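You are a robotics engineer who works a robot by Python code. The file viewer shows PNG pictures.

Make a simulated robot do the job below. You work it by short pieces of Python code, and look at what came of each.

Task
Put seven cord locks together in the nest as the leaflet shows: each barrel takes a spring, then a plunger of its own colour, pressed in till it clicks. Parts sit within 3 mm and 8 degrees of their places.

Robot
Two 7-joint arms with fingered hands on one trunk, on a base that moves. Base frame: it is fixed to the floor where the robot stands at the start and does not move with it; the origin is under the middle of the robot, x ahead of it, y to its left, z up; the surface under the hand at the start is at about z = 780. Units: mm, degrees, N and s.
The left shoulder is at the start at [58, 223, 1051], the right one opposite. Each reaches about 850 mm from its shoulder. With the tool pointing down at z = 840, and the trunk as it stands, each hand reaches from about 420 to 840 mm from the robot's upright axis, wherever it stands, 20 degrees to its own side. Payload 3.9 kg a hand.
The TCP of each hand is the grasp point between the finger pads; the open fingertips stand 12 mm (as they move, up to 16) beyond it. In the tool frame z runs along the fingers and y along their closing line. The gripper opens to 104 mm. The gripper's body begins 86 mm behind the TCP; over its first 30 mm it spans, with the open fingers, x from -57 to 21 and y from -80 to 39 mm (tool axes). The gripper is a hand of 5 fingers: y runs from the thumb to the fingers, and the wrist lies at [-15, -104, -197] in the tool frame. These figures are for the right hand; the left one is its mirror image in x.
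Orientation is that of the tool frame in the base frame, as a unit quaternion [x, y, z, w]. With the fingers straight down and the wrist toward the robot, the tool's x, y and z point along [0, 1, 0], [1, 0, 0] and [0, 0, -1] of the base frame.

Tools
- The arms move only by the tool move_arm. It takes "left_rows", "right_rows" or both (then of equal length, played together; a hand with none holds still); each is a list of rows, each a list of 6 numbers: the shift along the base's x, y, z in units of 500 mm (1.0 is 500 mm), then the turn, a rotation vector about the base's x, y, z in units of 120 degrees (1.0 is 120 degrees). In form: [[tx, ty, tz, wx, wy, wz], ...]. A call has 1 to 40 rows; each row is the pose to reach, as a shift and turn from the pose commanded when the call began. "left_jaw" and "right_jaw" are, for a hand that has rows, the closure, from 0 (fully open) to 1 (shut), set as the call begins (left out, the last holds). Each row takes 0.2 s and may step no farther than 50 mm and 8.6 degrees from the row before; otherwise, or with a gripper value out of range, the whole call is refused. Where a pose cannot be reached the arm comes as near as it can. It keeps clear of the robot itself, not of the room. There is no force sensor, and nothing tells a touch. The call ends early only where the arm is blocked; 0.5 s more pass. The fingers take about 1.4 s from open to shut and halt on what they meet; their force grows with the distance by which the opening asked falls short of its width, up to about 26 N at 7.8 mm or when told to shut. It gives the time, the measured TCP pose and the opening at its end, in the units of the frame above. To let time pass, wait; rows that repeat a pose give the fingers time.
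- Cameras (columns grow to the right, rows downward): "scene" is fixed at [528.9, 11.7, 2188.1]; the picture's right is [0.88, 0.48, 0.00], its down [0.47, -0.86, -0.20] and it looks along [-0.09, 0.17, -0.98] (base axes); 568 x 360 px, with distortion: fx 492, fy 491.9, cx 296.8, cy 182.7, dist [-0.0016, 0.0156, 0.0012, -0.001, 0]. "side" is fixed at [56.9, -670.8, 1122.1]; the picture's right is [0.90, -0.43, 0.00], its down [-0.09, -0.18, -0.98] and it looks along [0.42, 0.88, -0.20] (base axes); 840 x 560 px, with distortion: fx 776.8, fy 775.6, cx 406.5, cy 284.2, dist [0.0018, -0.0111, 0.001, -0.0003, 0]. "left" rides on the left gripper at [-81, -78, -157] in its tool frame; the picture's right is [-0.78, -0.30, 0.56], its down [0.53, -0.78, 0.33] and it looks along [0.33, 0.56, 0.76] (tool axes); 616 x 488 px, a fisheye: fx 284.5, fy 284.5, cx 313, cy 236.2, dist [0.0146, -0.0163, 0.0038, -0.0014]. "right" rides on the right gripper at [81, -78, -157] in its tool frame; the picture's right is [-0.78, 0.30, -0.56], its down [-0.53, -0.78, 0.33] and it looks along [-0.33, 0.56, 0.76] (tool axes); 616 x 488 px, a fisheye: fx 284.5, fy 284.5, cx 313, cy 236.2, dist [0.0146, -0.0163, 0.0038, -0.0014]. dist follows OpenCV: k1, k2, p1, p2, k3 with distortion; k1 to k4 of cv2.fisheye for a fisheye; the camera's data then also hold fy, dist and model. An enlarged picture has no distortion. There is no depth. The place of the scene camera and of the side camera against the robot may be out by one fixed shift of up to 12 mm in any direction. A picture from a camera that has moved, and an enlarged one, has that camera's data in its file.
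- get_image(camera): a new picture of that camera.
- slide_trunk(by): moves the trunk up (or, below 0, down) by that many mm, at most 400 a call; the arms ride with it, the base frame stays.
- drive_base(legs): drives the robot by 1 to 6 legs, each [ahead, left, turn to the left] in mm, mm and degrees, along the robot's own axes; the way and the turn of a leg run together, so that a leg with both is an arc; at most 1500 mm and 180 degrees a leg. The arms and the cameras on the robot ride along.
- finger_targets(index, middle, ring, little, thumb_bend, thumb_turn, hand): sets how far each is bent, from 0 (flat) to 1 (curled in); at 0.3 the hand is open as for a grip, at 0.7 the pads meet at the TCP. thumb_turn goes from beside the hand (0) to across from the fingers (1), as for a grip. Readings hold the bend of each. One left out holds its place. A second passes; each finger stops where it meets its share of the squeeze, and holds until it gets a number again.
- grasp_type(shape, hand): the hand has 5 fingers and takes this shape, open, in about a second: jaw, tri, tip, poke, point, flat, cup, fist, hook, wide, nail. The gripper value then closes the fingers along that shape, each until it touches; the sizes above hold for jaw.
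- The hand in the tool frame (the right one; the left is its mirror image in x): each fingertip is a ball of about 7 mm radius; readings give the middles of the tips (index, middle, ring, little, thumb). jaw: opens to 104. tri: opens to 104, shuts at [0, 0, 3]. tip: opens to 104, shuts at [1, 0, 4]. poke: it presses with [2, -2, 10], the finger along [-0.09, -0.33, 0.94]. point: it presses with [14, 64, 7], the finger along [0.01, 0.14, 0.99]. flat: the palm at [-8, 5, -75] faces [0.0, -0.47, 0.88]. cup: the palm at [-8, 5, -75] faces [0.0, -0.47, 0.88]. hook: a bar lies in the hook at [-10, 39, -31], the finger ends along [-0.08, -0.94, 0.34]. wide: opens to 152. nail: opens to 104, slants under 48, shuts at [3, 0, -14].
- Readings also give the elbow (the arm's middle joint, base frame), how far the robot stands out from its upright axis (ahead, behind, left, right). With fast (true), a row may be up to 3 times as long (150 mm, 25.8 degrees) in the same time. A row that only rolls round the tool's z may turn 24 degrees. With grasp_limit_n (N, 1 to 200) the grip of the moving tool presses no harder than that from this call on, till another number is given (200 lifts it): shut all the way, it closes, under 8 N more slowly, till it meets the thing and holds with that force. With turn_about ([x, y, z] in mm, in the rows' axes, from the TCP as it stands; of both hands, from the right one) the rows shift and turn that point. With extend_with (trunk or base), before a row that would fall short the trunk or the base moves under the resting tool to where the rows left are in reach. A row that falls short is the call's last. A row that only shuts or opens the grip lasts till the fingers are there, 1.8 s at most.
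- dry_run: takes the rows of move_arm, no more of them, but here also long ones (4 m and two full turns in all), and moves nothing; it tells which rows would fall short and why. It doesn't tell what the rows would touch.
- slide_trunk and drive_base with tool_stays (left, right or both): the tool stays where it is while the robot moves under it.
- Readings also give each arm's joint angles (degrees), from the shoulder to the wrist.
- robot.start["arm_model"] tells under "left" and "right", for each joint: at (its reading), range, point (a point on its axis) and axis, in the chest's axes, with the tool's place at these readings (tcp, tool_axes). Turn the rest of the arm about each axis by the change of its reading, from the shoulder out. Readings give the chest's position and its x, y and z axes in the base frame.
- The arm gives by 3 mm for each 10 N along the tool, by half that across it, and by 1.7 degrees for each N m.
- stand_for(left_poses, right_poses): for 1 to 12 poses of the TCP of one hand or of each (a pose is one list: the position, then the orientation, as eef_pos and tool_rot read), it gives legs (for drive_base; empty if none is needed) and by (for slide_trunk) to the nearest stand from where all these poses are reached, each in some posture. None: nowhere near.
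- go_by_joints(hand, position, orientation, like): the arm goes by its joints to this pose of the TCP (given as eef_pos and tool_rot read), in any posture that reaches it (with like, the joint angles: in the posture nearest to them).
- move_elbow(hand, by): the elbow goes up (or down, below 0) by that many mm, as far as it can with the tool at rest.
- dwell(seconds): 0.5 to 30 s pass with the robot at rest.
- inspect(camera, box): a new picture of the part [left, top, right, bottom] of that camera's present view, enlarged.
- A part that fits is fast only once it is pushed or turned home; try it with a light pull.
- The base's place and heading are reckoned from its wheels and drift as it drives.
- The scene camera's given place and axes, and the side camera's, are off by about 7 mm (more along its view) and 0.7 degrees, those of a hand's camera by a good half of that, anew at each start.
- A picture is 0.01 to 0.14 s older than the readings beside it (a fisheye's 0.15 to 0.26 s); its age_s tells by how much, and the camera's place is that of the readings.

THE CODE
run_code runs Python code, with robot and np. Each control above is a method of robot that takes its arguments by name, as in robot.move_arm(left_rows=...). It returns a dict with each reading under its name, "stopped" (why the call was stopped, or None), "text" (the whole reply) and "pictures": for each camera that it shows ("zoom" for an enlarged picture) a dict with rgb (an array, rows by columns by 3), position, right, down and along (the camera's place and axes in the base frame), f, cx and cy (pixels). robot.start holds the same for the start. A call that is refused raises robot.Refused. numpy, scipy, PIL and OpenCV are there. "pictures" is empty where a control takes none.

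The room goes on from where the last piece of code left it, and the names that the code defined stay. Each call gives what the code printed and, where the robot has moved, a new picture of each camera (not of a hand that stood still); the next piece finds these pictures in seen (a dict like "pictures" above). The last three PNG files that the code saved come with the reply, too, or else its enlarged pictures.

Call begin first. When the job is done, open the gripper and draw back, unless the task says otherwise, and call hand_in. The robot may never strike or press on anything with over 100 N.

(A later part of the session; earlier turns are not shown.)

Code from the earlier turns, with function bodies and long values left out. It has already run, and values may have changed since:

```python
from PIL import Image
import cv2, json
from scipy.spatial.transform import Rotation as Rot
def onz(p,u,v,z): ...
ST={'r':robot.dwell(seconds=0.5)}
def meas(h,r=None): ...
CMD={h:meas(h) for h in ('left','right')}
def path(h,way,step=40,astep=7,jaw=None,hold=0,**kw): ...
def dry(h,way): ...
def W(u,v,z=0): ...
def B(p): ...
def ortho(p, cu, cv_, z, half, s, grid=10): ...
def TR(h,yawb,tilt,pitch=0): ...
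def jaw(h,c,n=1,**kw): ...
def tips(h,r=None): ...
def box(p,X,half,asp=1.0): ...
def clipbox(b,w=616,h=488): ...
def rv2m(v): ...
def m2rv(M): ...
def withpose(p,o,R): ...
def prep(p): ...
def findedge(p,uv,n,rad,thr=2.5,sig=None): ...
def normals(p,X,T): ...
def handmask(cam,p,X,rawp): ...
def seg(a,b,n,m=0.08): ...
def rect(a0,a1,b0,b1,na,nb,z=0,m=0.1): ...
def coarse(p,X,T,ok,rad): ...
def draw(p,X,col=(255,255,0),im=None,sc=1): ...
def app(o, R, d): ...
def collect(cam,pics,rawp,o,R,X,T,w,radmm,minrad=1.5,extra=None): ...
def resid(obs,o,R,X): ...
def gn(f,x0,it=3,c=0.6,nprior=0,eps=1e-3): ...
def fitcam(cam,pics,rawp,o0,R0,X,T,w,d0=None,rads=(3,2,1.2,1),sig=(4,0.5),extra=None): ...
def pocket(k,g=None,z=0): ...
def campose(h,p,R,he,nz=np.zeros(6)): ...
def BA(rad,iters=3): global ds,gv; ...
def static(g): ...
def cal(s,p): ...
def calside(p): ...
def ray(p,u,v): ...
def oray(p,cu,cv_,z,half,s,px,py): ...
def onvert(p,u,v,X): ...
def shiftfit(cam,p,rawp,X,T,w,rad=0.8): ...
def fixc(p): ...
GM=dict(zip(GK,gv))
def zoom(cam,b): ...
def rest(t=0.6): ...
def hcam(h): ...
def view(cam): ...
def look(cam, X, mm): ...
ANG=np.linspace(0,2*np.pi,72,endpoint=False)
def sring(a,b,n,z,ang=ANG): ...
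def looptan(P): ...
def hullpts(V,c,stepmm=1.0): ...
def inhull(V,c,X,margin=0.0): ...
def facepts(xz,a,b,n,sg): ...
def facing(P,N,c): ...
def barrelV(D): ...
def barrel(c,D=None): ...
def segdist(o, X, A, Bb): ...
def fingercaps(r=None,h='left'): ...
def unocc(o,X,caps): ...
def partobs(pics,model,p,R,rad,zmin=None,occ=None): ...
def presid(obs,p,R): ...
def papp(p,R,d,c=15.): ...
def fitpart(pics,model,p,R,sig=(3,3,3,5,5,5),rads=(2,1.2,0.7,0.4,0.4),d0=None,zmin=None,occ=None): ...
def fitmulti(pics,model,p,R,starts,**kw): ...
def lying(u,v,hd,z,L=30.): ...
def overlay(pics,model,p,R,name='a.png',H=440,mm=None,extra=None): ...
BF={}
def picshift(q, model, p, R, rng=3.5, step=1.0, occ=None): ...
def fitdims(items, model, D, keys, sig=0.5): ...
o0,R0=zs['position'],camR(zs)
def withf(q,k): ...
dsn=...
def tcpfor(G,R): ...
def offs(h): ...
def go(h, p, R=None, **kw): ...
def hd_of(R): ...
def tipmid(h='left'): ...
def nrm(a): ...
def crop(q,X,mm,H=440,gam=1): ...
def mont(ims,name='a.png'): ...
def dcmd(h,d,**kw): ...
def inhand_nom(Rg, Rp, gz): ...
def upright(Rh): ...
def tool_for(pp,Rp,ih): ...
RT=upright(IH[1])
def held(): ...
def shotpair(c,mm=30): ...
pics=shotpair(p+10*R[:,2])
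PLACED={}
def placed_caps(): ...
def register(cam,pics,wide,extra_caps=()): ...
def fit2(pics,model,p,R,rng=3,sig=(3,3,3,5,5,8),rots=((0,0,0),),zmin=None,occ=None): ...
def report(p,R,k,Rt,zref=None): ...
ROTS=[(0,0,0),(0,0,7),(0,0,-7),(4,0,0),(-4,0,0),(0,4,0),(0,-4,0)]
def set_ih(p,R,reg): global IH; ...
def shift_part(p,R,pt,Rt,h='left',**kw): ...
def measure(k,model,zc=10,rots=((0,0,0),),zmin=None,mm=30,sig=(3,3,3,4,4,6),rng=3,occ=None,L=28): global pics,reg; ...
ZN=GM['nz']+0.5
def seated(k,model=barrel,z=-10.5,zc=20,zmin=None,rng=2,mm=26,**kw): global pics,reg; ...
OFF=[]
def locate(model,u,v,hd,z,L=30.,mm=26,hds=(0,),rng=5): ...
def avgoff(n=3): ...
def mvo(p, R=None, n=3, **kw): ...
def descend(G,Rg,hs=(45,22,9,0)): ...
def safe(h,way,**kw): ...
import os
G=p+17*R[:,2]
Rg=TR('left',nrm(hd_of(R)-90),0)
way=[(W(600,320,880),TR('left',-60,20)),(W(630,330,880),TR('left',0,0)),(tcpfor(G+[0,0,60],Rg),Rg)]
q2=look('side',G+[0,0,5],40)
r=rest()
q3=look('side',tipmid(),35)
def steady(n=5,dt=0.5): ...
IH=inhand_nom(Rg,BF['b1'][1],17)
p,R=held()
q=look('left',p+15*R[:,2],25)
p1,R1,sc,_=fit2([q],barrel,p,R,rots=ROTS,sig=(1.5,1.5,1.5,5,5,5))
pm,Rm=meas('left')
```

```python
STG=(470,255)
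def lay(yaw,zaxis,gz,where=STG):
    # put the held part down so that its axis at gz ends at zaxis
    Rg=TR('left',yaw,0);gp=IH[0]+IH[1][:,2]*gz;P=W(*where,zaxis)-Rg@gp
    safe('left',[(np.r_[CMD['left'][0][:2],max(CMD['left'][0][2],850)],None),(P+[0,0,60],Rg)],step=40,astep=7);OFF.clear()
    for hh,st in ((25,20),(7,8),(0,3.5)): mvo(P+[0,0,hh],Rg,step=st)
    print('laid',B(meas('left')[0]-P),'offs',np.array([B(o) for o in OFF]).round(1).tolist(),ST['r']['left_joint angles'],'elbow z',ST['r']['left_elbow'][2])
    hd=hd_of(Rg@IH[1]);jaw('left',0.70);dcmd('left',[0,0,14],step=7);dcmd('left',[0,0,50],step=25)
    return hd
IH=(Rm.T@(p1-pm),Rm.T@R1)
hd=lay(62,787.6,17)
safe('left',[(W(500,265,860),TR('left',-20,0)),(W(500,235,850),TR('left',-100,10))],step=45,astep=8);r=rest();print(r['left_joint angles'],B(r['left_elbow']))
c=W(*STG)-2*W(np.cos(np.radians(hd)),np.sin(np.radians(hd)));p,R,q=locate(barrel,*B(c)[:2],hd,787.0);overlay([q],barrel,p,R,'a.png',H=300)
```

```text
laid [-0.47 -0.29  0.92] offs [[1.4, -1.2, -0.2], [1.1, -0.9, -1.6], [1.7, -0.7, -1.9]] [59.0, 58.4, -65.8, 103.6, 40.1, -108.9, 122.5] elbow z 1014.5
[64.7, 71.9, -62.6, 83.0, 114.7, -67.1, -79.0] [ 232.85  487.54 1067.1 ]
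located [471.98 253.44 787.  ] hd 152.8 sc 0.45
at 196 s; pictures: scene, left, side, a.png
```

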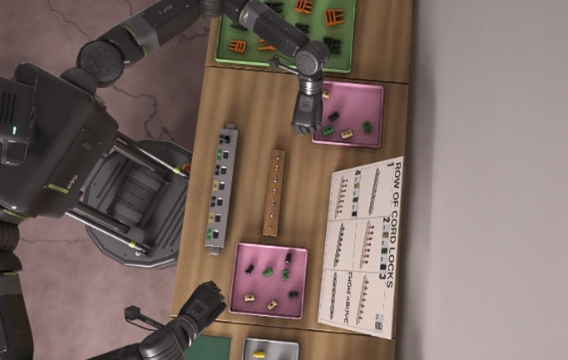

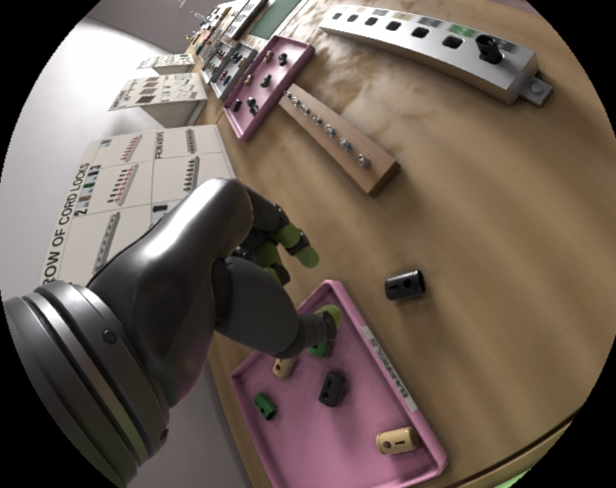

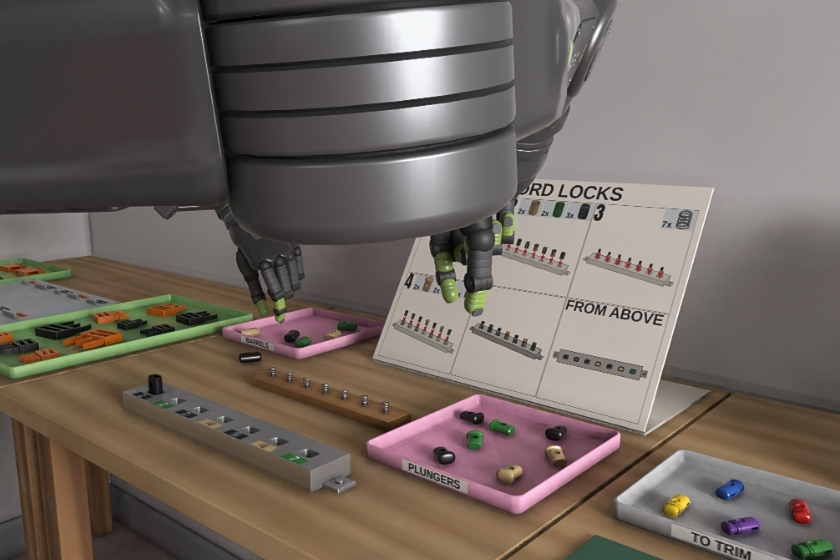

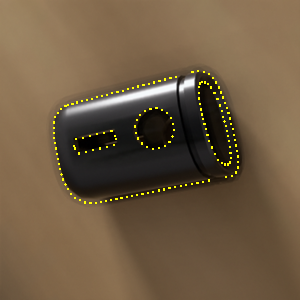

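```python
def tiltpick(p,R,gz,zg,close,openj=0.70):
    global IH
    G=p+gz*R[:,2];G[2]=zg;Rg=TR('left',nrm(hd_of(R)+90),45);jaw('left',openj)
    safe('left',[(tcpfor(G+[0,0,55],Rg),Rg)],step=40,astep=7);descend(G,Rg,hs=(30,18,8,0))
    pm,Rm=meas('left');r=jaw('left',close);r=rest(0.5)
    Pg=tcpfor(G,Rg);IH=(Rg.T@(p-Pg),Rg.T@R);IH=(IH[0]-np.array([0,(IH[0]+gz*IH[1][:,2])[1]+0.6,0]),IH[1])
    q2=look('side',G+[0,0,5],30)
    dcmd('left',[0,0,12],step=6);dcmd('left',[0,0,50],step=25);print('picked w',ST['r']['left_width'],*tips('left'));return crop(q2,G,28,300)
def carry(k,z):
    global RT
    RT=upright(IH[1]);pt,Rt=tool_for(pocket(k,z=z),RT,IH);a=B(CMD['left'][0]);b=B(pt)
    safe('left',[(W(a[0],a[1],880),None),(W(*(b+[40,15,0])[:2],890),TR('left',-92,-35)),(pt+[0,0,20]+W(1,-1.6,0),Rt)],step=40,astep=7);dcmd('left',[0,0,-20],step=10)
im=tiltpick(p,R,23,787.8,0.85)
carry(3,12);p1,R1=measure(3,barrel,rots=ROTS)
shift_part(p1,R1,pocket(3,z=4),RT,step=4,astep=2);p1,R1=measure(3,barrel)
overlay(pics,barrel,p1,R1,'a.png',H=440);mont([im,np.array(Image.open('a.png'))])
```

```text
at grip [ 0.27 -0.89  2.02] offs [[0.3, -1.7, -2.4], [-0.1, -2.9, -1.6], [1.5, -2.3, -2.1], [0.3, -1.4, -4.1]] [40.8, 86.8, -66.3, 96.1, 155.4, -34.6, -153.0] elbow z 1093.1
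picked w 16.7 [ 0.2 15.1  4.2] [  0.  -15.6   2.7]
sc 0.59 reg [ 0.1  -0.25  0.1 ] 71 inhand d [-0.46  0.37  0.91] [2.38 0.19 0.57] w 16.7 err [-0.63  0.55  1.04]
  bottom-pocket (u,v,z) [-0.52 -1.49 12.72] rot about u,v,z [ 1.16 -0.34 -2.06]
sc 0.56 reg [-0.56 -0.08  0.66] 102 inhand d [-0.35 -0.13 -0.33] [-0.25 -0.08  0.05] w 16.7 err [0.07 0.77 0.25]
  bottom-pocket (u,v,z) [0.6  0.38 3.69] rot about u,v,z [-0.16  0.24  0.08]
at 214 s; pictures: scene, left, side, a.png
```

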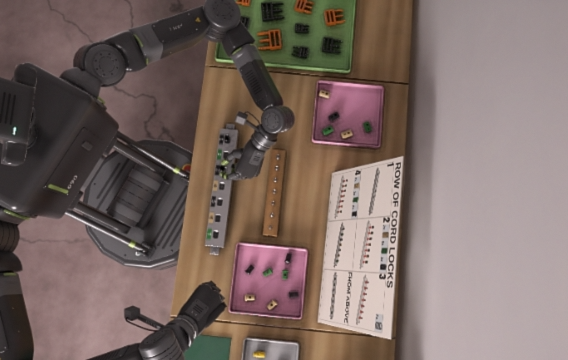

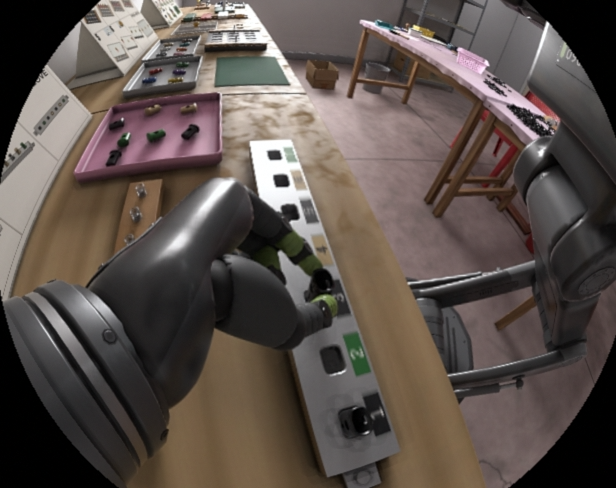

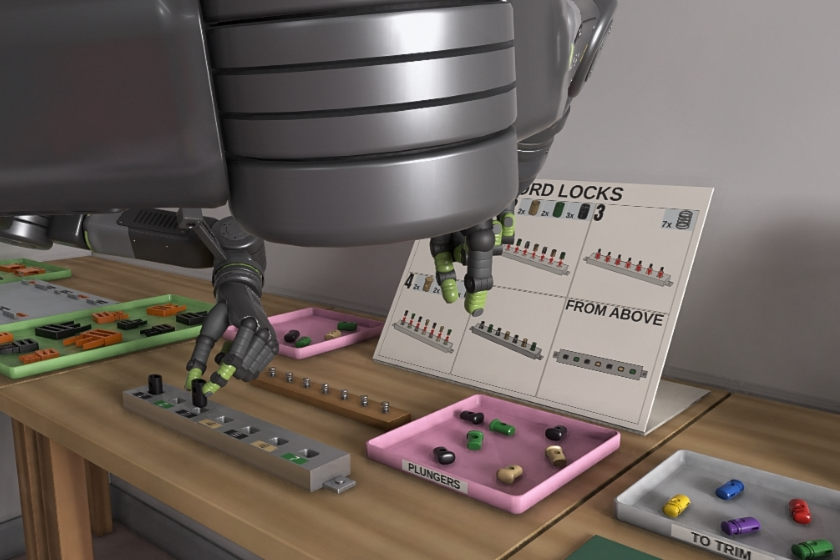

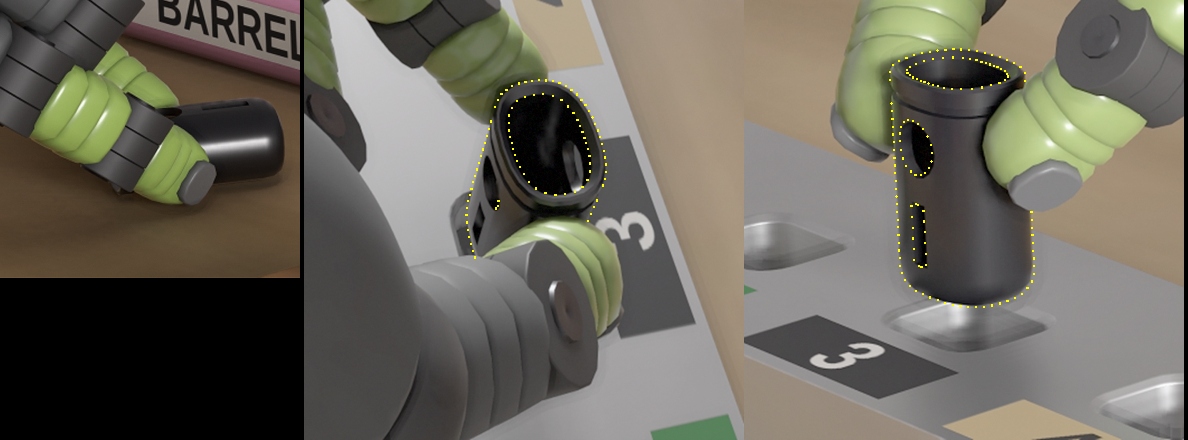

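```python
def insert_barrel(k,p1,R1):
    e=B(p1-pocket(k));assert np.hypot(*e[:2])<1.5 and e[2]>1.5,e
    shift_part(p1,R1,pocket(k,z=1.5),RT,step=3,astep=2);dcmd('left',[0,0,-7],step=2)
    p1,R1=measure(k,barrel,zc=15,zmin=ZN+2);e=B(p1-pocket(k));assert e[2]<-4 and np.hypot(*e[:2])<1.2,e
    dcmd('left',[0,0,-10.4-e[2]-0.2],step=2);rest(0.5)
    jaw('left',0.70);dcmd('left',[0,0,12],step=6);dcmd('left',W(25,-8,22),step=15)
    p1,R1=seated(k);PLACED[k]=GM['nz']+19.7;overlay(pics,barrel,p1,R1,'a.png',H=360);return p1,R1
insert_barrel(3,p1,R1)
```

```text
sc 0.58 reg [-0.85 -0.02 -1.12] 110 inhand d [0.41 0.12 0.53] [-0.51  0.05 -0.37] w 16.7 err [-0.2   0.71  0.74]
  bottom-pocket (u,v,z) [-0.29 -0.26 -5.68] rot about u,v,z [-0.21 -0.17  0.68]
seated 3 sc 0.51  bottom-pocket (u,v,z) [ -0.4   -0.35 -10.41] rot about u,v,z [-0.76  0.16 -0.45]
at 222 s; pictures: scene, left, side, a.png
```

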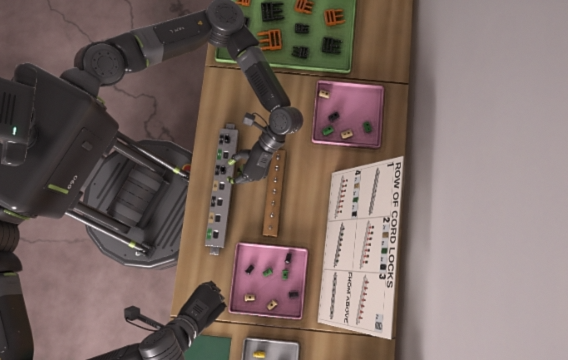

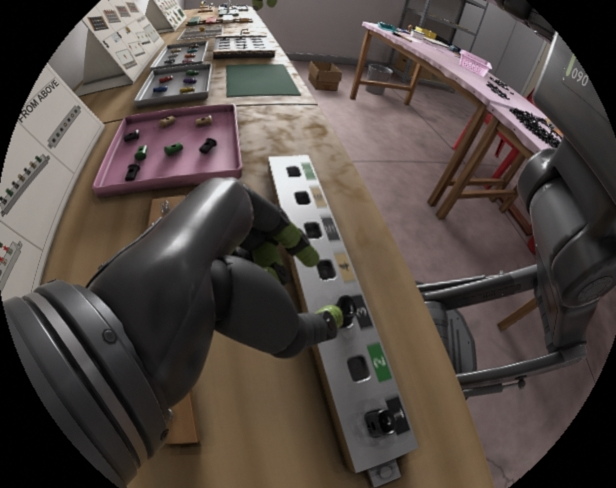

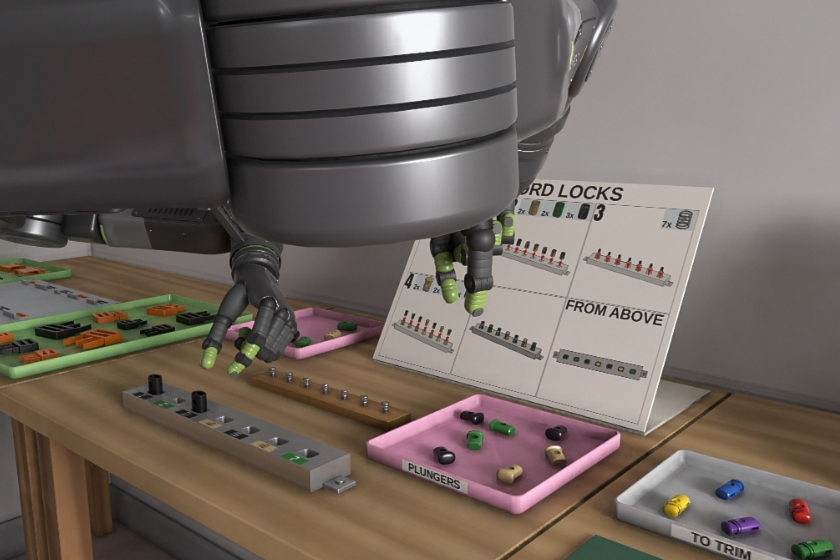

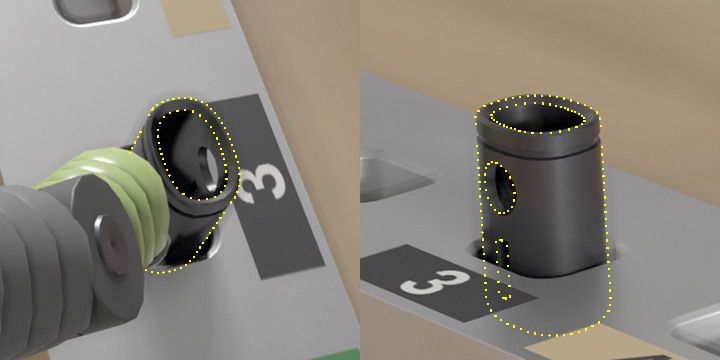

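```python
def downpick(p,R,gz,zg,close,yaw,openj=0.72,via=()):
    global IH
    G=p+gz*R[:,2];G[2]=zg;Rg=TR('left',yaw,0);jaw('left',openj)
    safe('left',list(via)+[(tcpfor(G+[0,0,60],Rg),Rg)],step=45,astep=8);descend(G,Rg,hs=(35,20,9,0))
    r=jaw('left',close);r=rest(0.5)
    Pg=tcpfor(G,Rg);IH=(Rg.T@(p-Pg),Rg.T@R);IH=(IH[0]-np.array([0,(IH[0]+gz*IH[1][:,2])[1]+0.6,0]),IH[1])
    dcmd('left',[0,0,12],step=6);dcmd('left',[0,0,45],step=25);print('picked w',ST['r']['left_width'],*tips('left'))
def refit_inhand(model,gz):
    global IH
    rest(0.5);p,R=held();q=look('left',p+15*R[:,2],25);q['caps']=fingercaps()
    p1,R1,sc,_=fit2([q],model,p,R,rots=ROTS,sig=(1,1,0.7,5,5,5));pm,Rm=meas('left');old=IH;IH=(Rm.T@(p1-pm),Rm.T@R1)
    print('in hand sc %.2f grip pt'%sc,IH[0]+gz*IH[1][:,2],m2rv(IH[1]@old[1].T));overlay([q],model,p1,R1,'a.png',H=300);assert sc>0.35
    return np.array(Image.open('a.png'))
def lay(yaws,zaxis,gz,where=None,openj=0.70):
    where=where or STG;gp=IH[0]+IH[1][:,2]*gz;up=np.r_[CMD['left'][0][:2],max(CMD['left'][0][2],850)]
    for yaw in yaws:
        Rg=TR('left',yaw,0);P=W(*where,zaxis)-Rg@gp
        mid=Rot.from_rotvec(0.5*Rot.from_matrix(Rg@CMD['left'][1].T).as_rotvec()).as_matrix()@CMD['left'][1]
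        y0=np.degrees(np.arctan2(*B(CMD['left'][1][:,1])[1::-1]))
        way=[(up,None),((up+P+[0,0,60])/2,TR('left',(y0+yaw)/2,0)),(P+[0,0,60],Rg)]
        if 'every row' in dry('left',way+[(P,Rg)]): break
    else: raise RuntimeError('no yaw')
    path('left',way,step=40,astep=7);OFF.clear()
    for hh,st in ((25,20),(7,8),(0,3.5)): mvo(P+[0,0,hh],Rg,step=st)
    print('laid yaw',yaw,B(meas('left')[0]-P),'offs',np.array([B(o) for o in OFF]).round(1).tolist(),ST['r']['left_joint angles'])
    hd=hd_of(Rg@IH[1]);c=P+Rg@(IH[0]+15*IH[1][:,2]);jaw('left',openj);dcmd('left',[0,0,14],step=7);dcmd('left',[0,0,50],step=25)
    return B(c),hd
def stage_barrel(k,yaw=None,via=()):
    p,R=BF[k];yaw=nrm(hd_of(R)-90) if yaw is None else yaw
    downpick(p,R,17,792.3,0.85,yaw,via=via);im=refit_inhand(barrel,17)
    c,hd=lay((76,70,62,55),787.5,17)
    safe('left',[(W(500,265,860),TR('left',-20,0)),(W(500,235,850),TR('left',-100,10))],step=45,astep=8);rest()
    p,R,q=locate(barrel,*c[:2],hd,787.0);overlay([q],barrel,p,R,'a.png',H=300);mont([im,np.array(Image.open('a.png'))]);return p,R
TOTRAY=[(W(330,190,890),None),(W(520,270,890),TR('left',-60,-5))]
p,R=stage_barrel('b2',via=TOTRAY)
```

```text
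at grip [-0.34 -0.49  1.  ] offs [[0.7, -2.9, -0.5], [0.9, -1.9, -1.1], [-0.7, -0.9, -0.8], [0.6, -1.4, -1.8]] [70.1, 46.5, -65.6, 56.0, 41.1, -63.9, 60.4] elbow z 1027.9
picked w 14.8 [-0.8 15.   3.9] [  0.1 -16.    2.7]
in hand sc 0.13 grip pt [-1.98 -1.7   5.71] [-1.82  0.79  1.34]
Traceback (most recent call last):
  File "code52", line 36, in <module>
    p,R=stage_barrel('b2',via=TOTRAY)
        ~~~~~~~~~~~~^^^^^^^^^^^^^^^^^
  File "code52", line 31, in stage_barrel
    downpick(p,R,17,792.3,0.85,yaw,via=via);im=refit_inhand(barrel,17)
                                               ~~~~~~~~~~~~^^^^^^^^^^^
  File "code52", line 13, in refit_inhand
    print('in hand sc %.2f grip pt'%sc,IH[0]+gz*IH[1][:,2],m2rv(IH[1]@old[1].T));overlay([q],model,p1,R1,'a.png',H=300);assert sc>0.35
                                                                                                                               ^^^^^^^
AssertionError
at 237 s; pictures: scene, left, side, a.png
```

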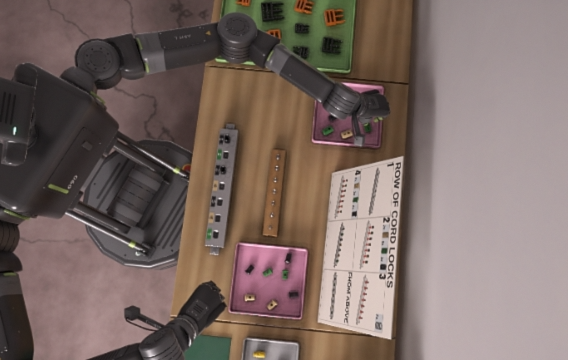

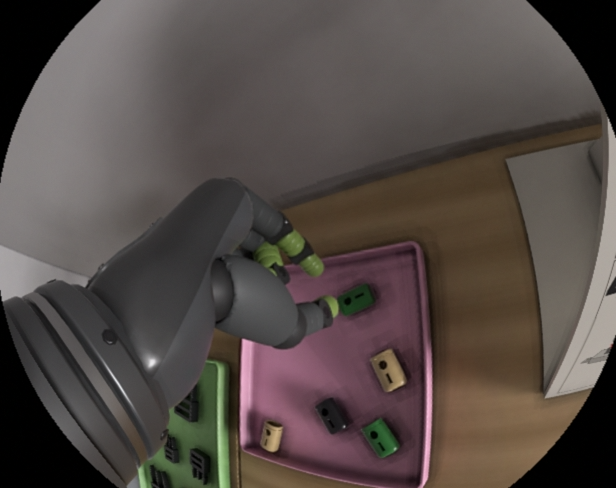

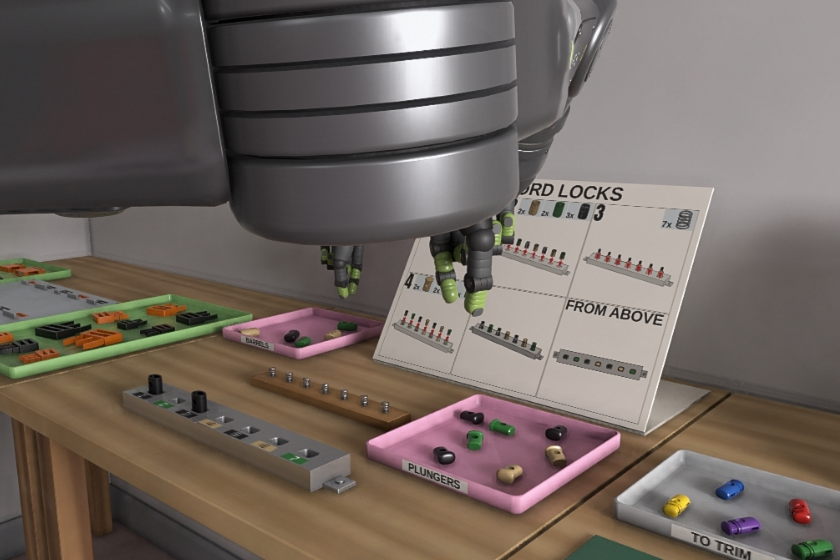

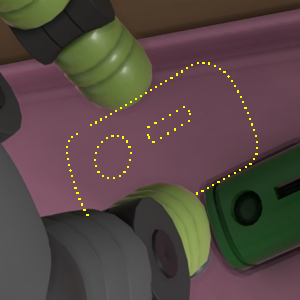

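```python
p,R,q=locate(barrel,*B(BF['b2'][0]+15*BF['b2'][1][:,2])[:2],112,790.1);BF['b2']=(p,R)
jaw('left',0.72);G=p+17*R[:,2];G[2]=791.3;Rg=TR('left',nrm(hd_of(R)-90),0);descend(G,Rg,hs=(35,20,9,0))
def circ(q,c,r):
    d=c-q['position'];d/=np.linalg.norm(d);e1=np.cross(d,[0,0.1,1]);e1/=np.linalg.norm(e1);e2=np.cross(d,e1);a=ANG[::2];return c+r*(np.outer(np.cos(a),e1)+np.outer(np.sin(a),e2))
pm,Rm=meas('left');a,b=tips('left');a=pm+Rm@a;b=pm+Rm@b;print(B(a),B(b))
q=look('left',G,30);q2=withpose(look('side',G+[0,0,5],25),*app(o0,R0,dsn))
overlay([q],barrel,p,R,'a.png',H=500,extra=np.vstack([circ(q,a,6),circ(q,b,7)]));overlay([q2],barrel,p,R,'b.png',H=500,extra=np.vstack([circ(q2,a,6),circ(q2,b,7)]))
mont([np.array(Image.open(n)) for n in ('a.png','b.png')]);os.remove('b.png')
```

```text
located [679.33 261.24 790.11] hd 107.9 sc 0.79
at grip [-0.12 -1.28  2.1 ] offs [[1.0, -0.7, -1.8], [-1.4, -3.0, -1.3], [0.2, -2.4, -1.6], [0.1, -0.8, -3.7]] [69.7, 47.6, -65.5, 56.4, 43.0, -61.4, 56.2] elbow z 1023.5
[698.66 268.1  792.47] [657.19 254.95 793.12]
at 242 s; pictures: scene, left, side, a.png
```

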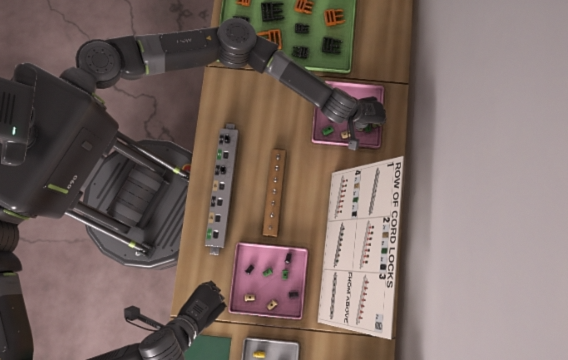

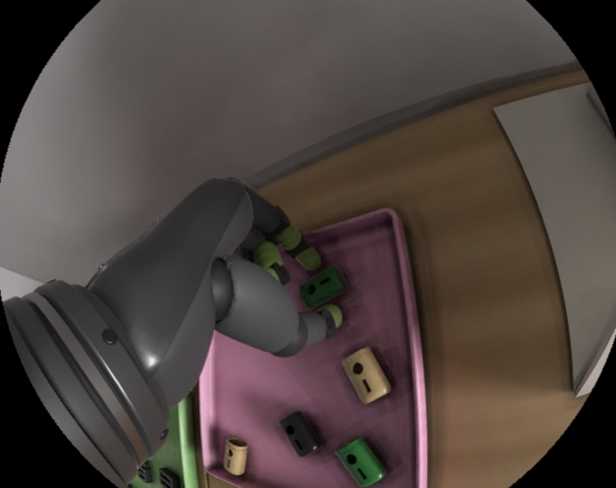

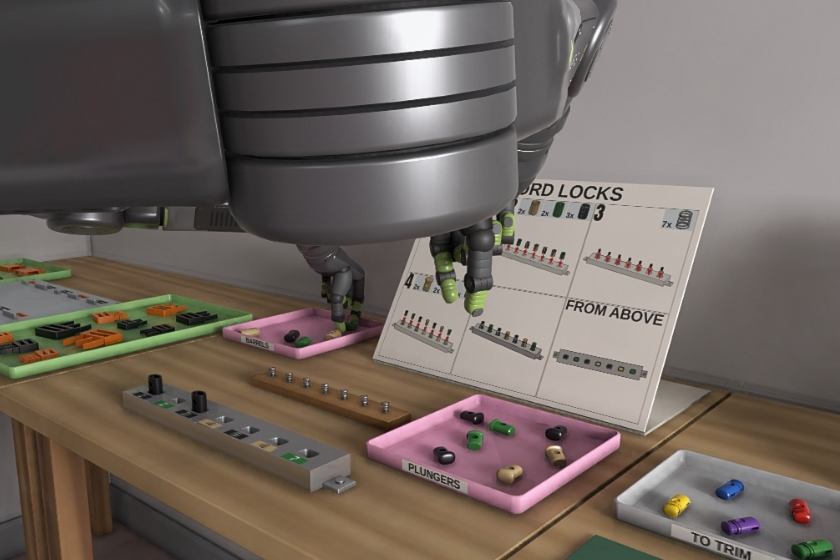

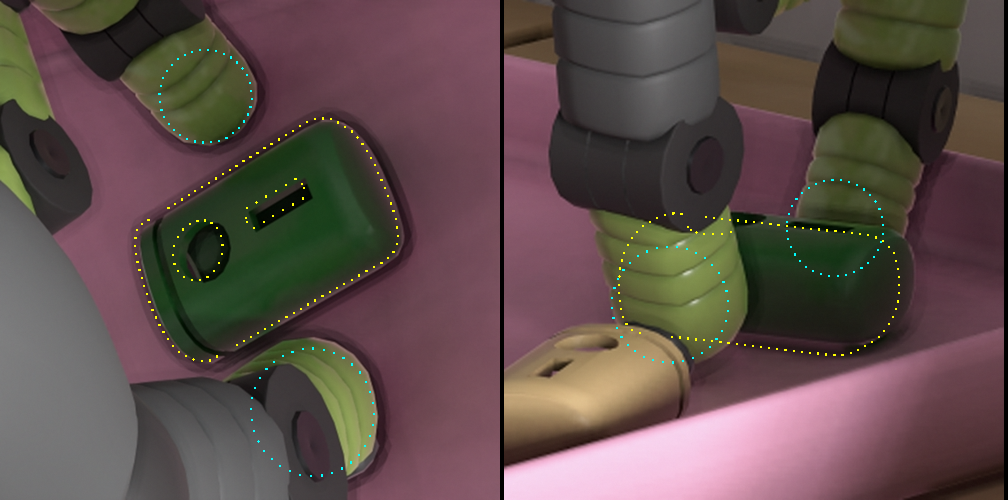

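```python
dcmd('left',[0,0,0.5]);r=jaw('left',0.885);r=rest(0.5);print(r['left_width'],*tips('left'))
Pg=tcpfor(G+[0,0,2],Rg);IH=(Rg.T@(p-Pg),Rg.T@R)
dcmd('left',[0,0,12],step=6);dcmd('left',[0,0,45],step=25);print('picked w',ST['r']['left_width'],*tips('left'))
im=refit_inhand(barrel,17);ims=steady(3)
c,hd=lay((76,70,62,55),787.5,17)
safe('left',[(W(500,265,860),TR('left',-20,0)),(W(500,235,850),TR('left',-100,10))],step=45,astep=8);rest()
p,R,q=locate(barrel,*c[:2],hd,787.0);overlay([q],barrel,p,R,'a.png',H=300);mont([im,np.array(Image.open('a.png'))])
```

```text
17.1 [-1.5 14.5  4.4] [ -0.4 -13.3   1.7]
picked w 15.6 [-1.1 15.3  4.4] [ -0.8 -13.9   2.2]
in hand sc 0.70 grip pt [0.08 1.87 5.96] [1.22 0.58 0.18]
[0. 0.] 0.999 15.6 [-1.1 15.3  4.4] [ -0.8 -13.9   2.2]
[0. 0.] 0.999 15.6 [-1.1 15.3  4.4] [ -0.8 -13.9   2.2]
[-0.16  0.11] 0.994 15.7 [-1.1 15.3  4.4] [ -1.1 -14.3   1.7]
laid yaw 76 [0.91 0.46 0.14] offs [[1.0, -0.5, -1.3], [0.1, -1.1, -1.4], [-0.4, -1.3, -1.5]] [77.1, 57.0, -88.4, 98.2, 55.2, -107.1, 140.3]
located [474.6  254.2  786.99] hd 163.7 sc 0.70
at 265 s; pictures: scene, left, side, a.png
```

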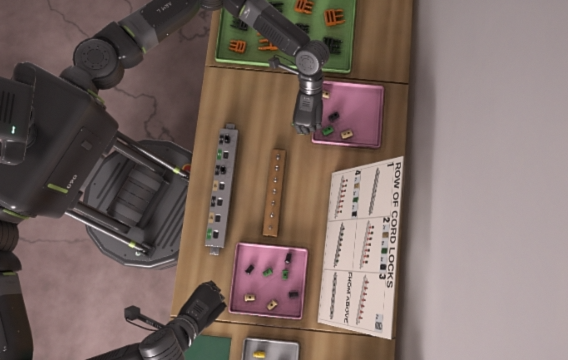

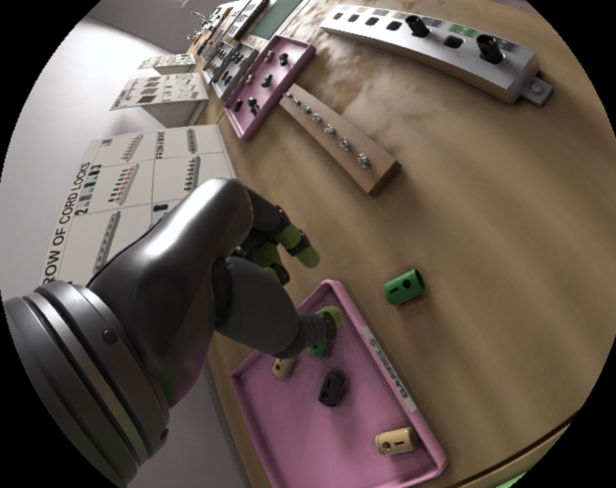

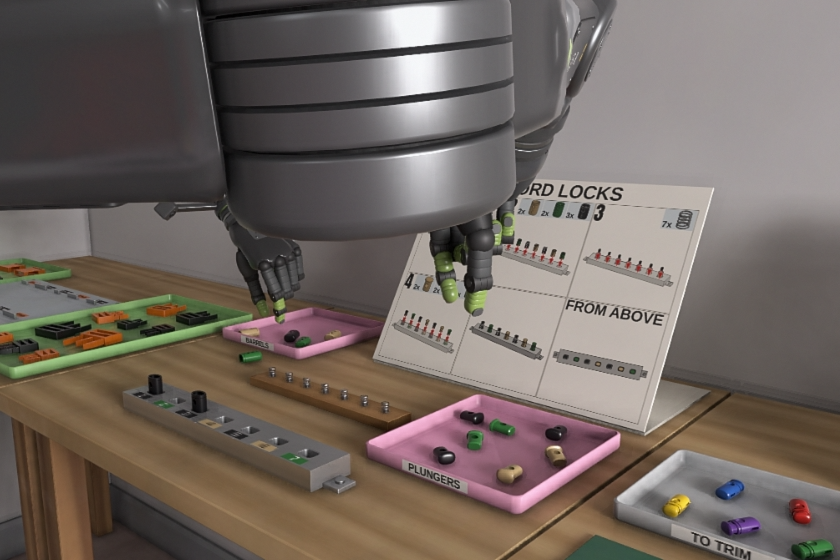

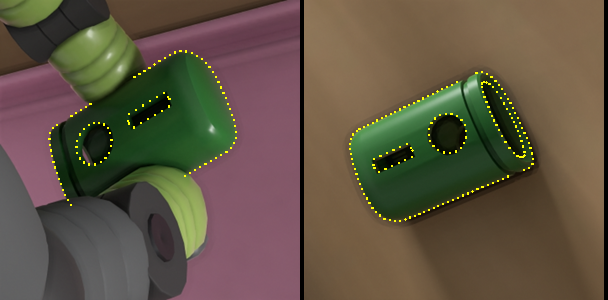

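```python
def insert_barrel(k,p1,R1):
    e=B(p1-pocket(k));assert np.hypot(*e[:2])<1.8 and e[2]>1.5,e
    shift_part(p1,R1,pocket(k,z=1.5),RT,step=3,astep=2);dcmd('left',[0,0,-7],step=2)
    p1,R1=measure(k,barrel,zc=15,zmin=ZN+2);e=B(p1-pocket(k));assert e[2]<-4 and np.hypot(*e[:2])<1.2,e
    dcmd('left',[0,0,-10.4-e[2]-0.2],step=2);rest(0.5)
    jaw('left',0.74);dcmd('left',[0,0,18],step=6);dcmd('left',W(22,-14,16),step=15)
    p1,R1=seated(k);PLACED[k]=GM['nz']+19.7;overlay(pics,barrel,p1,R1,'a.png',H=360);return p1,R1
def place_barrel(k,p,R):
    im=tiltpick(p,R,23,788.2,0.87)
    carry(k,12);p1,R1=measure(k,barrel,rots=ROTS);overlay(pics,barrel,p1,R1,'a.png',H=360)
    e=B(p1-pocket(k));assert np.hypot(*e[:2])<6 and abs(e[2]-12)<4 and np.linalg.norm(m2rv(R1@RT.T))<12
    shift_part(p1,R1,pocket(k,z=4),RT,step=4,astep=2);p1,R1=measure(k,barrel);overlay(pics,barrel,p1,R1,'a.png',H=360)
    return insert_barrel(k,p1,R1)
_=place_barrel(2,p,R)
```

```text
at grip [ 0.83 -0.41 -0.18] offs [[-0.3, -1.0, -1.6], [1.2, -1.8, -0.5], [-0.1, -2.6, -1.4], [-0.5, -1.4, -1.0]] [65.3, 88.8, -93.8, 102.8, 158.3, -19.6, -149.1] elbow z 1106.7
picked w 14.6 [-0.8 15.   4.4] [ -0.5 -17.2   3.9]
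sc 0.58 reg [-0.21 -0.51 -0.51] 65 inhand d [-2.67 -0.47 -0.9 ] [ 3.36 -1.61  3.61] w 13.3 err [-0.61  1.49  0.77]
  bottom-pocket (u,v,z) [-0.78  0.34 15.29] rot about u,v,z [-0.29  1.46 -5.03]
sc 0.47 reg [-0.43  0.74  0.09] 98 inhand d [ 0.06 -0.07  0.72] [-0.96  0.57 -3.  ] w 12.8 err [-1.    0.94  0.85]
  bottom-pocket (u,v,z) [-0.9  -0.53  3.53] rot about u,v,z [ 1.34 -0.49  2.68]
sc 0.59 reg [-0.17  0.4   0.02] 114 inhand d [-0.6   0.11 -0.36] [-0.84 -2.83  0.83] w 15.6 err [-0.59  0.99  0.82]
  bottom-pocket (u,v,z) [ 0.16 -0.04 -4.83] rot about u,v,z [-1.11  2.9   0.34]
seated 2 sc 0.58  bottom-pocket (u,v,z) [  0.2   -0.65 -10.35] rot about u,v,z [-0.94 -0.05 -2.15]
at 291 s; pictures: scene, left, side, a.png
```

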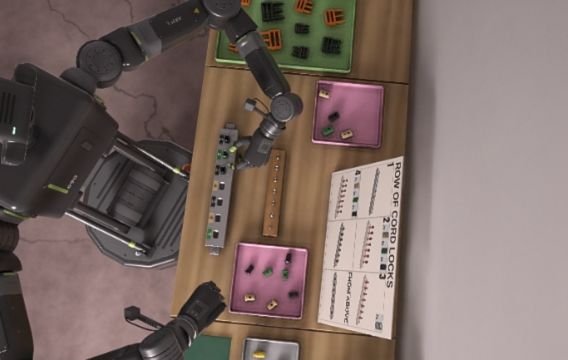

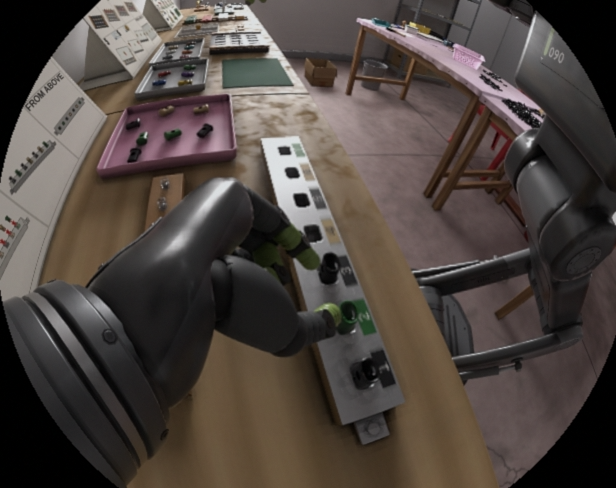

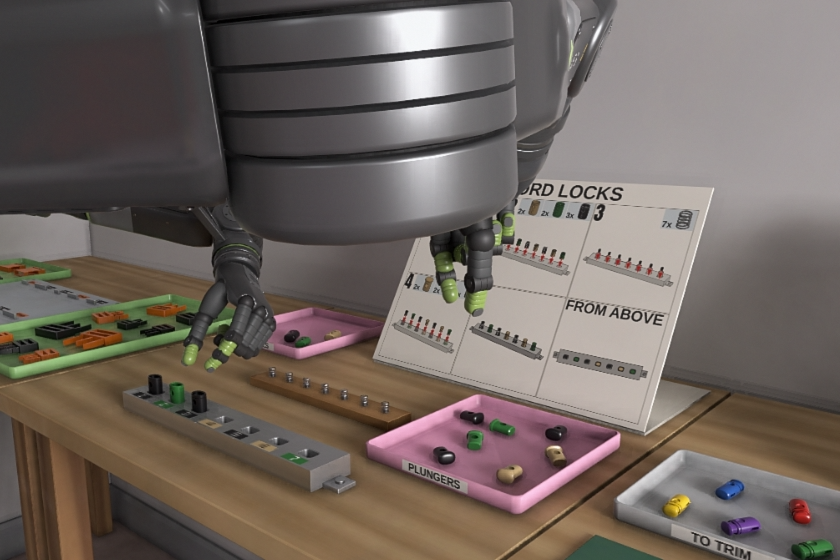

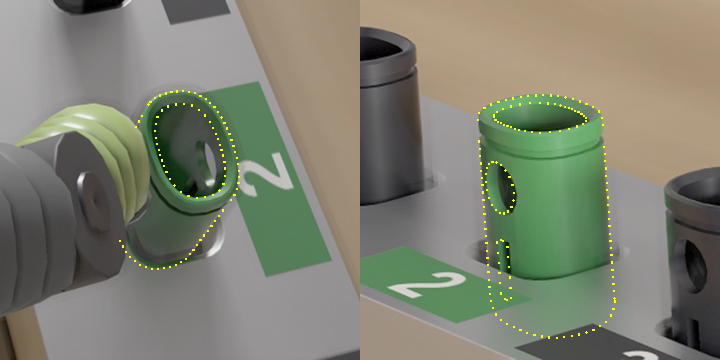

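```python
safe('left',TOTRAY+[(W(640,270,880),TR('left',-50,10))],step=45,astep=8);r=rest();print(r['left_joint angles'])
qq=look('left',W(585,270,790),75);print(B(qq['position']));ortho(qq,585,265,796,70,6,10).save('b.png')
for k in ('b3','b5','b6','b7'):
    c=B(BF[k][0]+15*BF[k][1][:,2]);p,R,q=locate(barrel,*c[:2],hd_of(BF[k][1]),790.1);print('   moved',B(p-BF[k][0]));BF[k]=(p,R)
```

```text
[82.8, 63.8, -77.9, 65.8, 94.5, -51.6, -32.5]
[ 510.98  262.89 1019.24]
located [618.99 234.09 790.09] hd 25.3 sc 0.84
   moved [-1.12  0.45 -0.63]
located [577.6  284.69 790.07] hd 34.4 sc 0.69
   moved [-0.97  0.36 -0.43]
located [562.29 240.49 790.08] hd 35.0 sc 0.76
   moved [-0.78  0.31 -0.9 ]
located [545.59 353.18 790.06] hd -13.6 sc 0.66
   moved [-0.54  0.09  0.08]
at 294 s; pictures: scene, left, side, b.png
```

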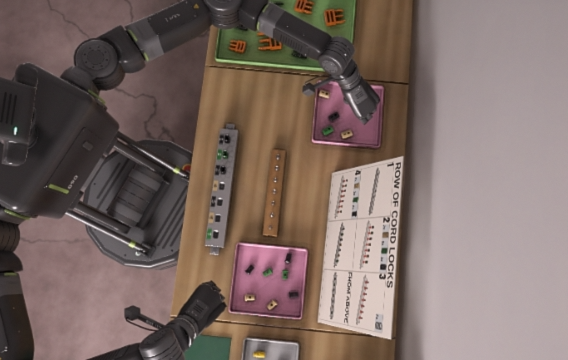

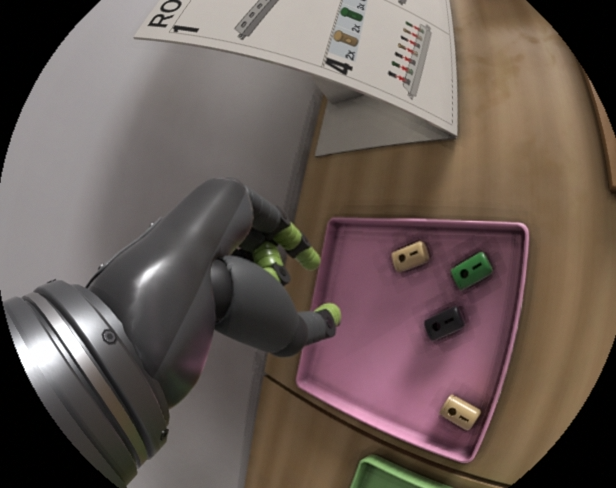

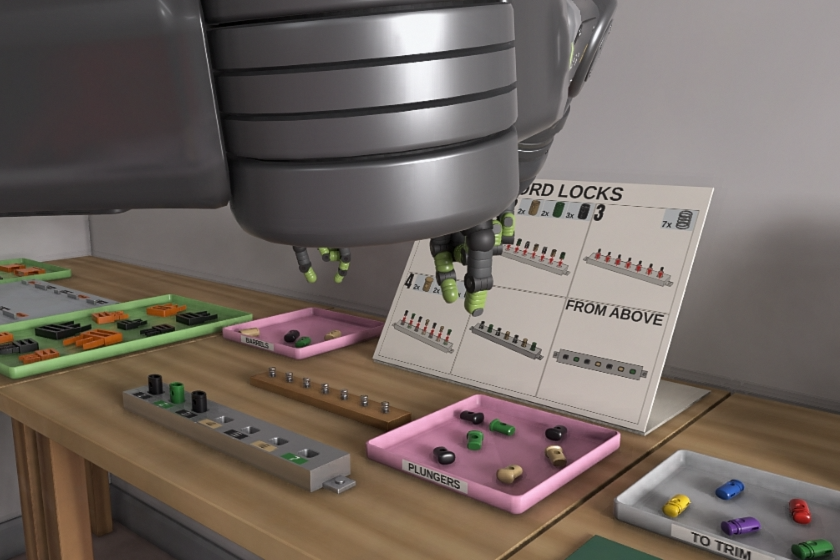

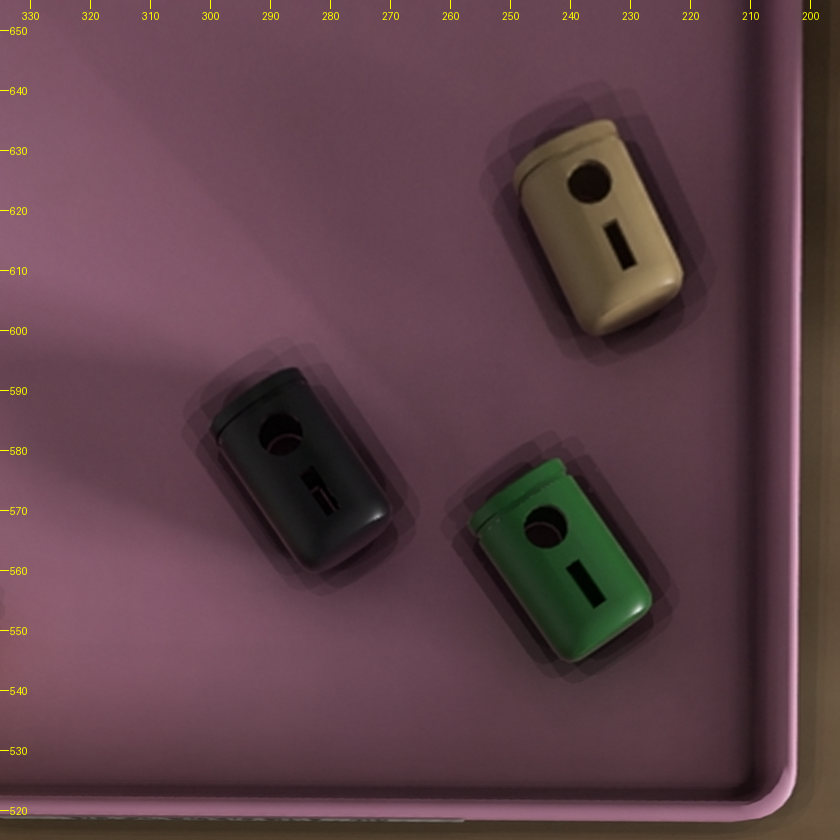

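```python
def stage_barrel(k,gz=17,via=(),openj=0.72):
    global IH
    p,R=BF[k];yaw=nrm(hd_of(R)-90)
    downpick(p,R,gz,791.6,0.885,yaw,via=via,openj=openj);IH=(IH[0]+[0,0,1.3],IH[1]);im=refit_inhand(barrel,gz)
    c,hd=lay((76,70,62,55),787.5,gz)
    safe('left',[(W(500,265,860),TR('left',-20,0)),(W(500,235,850),TR('left',-100,10))],step=45,astep=8);rest()
    p,R,q=locate(barrel,*c[:2],hd,787.0);overlay([q],barrel,p,R,'a.png',H=300);mont([im,np.array(Image.open('a.png'))],'b.png');return p,R
p,R=stage_barrel('b3',gz=19,openj=0.735)
_=place_barrel(4,p,R)
```

```text
at grip [0.55 0.56 2.  ] offs [[-1.0, -0.8, -1.7], [-0.1, -1.6, -0.5], [-0.6, -2.4, 0.0], [-1.1, -2.2, -2.7]] [72.7, 52.2, -72.0, 45.6, 112.8, -58.9, -61.4] elbow z 1044.8
picked w 15.3 [-1.  13.3  3.5] [ -0.4 -14.7   2.7]
in hand sc 0.78 grip pt [0.29 0.16 5.61] [ 1.2   0.22 -4.19]
laid yaw 76 [-0.17 -0.95 -0.01] offs [[0.4, -1.9, -2.0], [0.5, -1.7, -1.7], [0.6, -0.8, -1.8]] [75.1, 56.6, -86.3, 97.8, 53.9, -108.0, 139.3]
located [474.28 252.25 786.98] hd 165.6 sc 0.69
at grip [-1.36 -0.61  0.12] offs [[-0.8, -2.1, -1.3], [0.4, -1.4, -0.8], [0.2, -1.2, -0.3], [1.3, -0.9, -0.9]] [65.6, 88.8, -94.8, 104.4, 157.8, -16.2, -147.9] elbow z 1110.3
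picked w 17.4 [-1.6 14.8  4. ] [ -0.1 -15.1   1.8]
sc 0.57 reg [-1.06 -0.19 -0.63] 67 inhand d [-1.74  0.34  0.26] [ 2.99 -0.87  0.19] w 17.5 err [-0.72  0.17  0.53]
  bottom-pocket (u,v,z) [-1.07 -1.77 13.57] rot about u,v,z [ 1.99  0.72 -2.06]
sc 0.59 reg [-0.46 -0.57 -0.54] 101 inhand d [-0.06  0.14 -0.51] [ 0.02 -0.58  0.62] w 17.5 err [-1.17  0.36  0.74]
  bottom-pocket (u,v,z) [-0.17  0.17  4.62] rot about u,v,z [-0.4   0.58 -0.76]
sc 0.62 reg [-0.15 -1.33 -0.73] 113 inhand d [-0.34  0.13  0.17] [-0.43 -0.4  -1.22] w 17.2 err [-0.68  0.06  1.02]
  bottom-pocket (u,v,z) [ 0.05 -0.6  -5.07] rot about u,v,z [0.17 0.61 1.37]
seated 4 sc 0.66  bottom-pocket (u,v,z) [  0.03  -0.6  -10.4 ] rot about u,v,z [-0.99  0.04 -0.65]
at 349 s; pictures: scene, left, side, b.png, a.png
```

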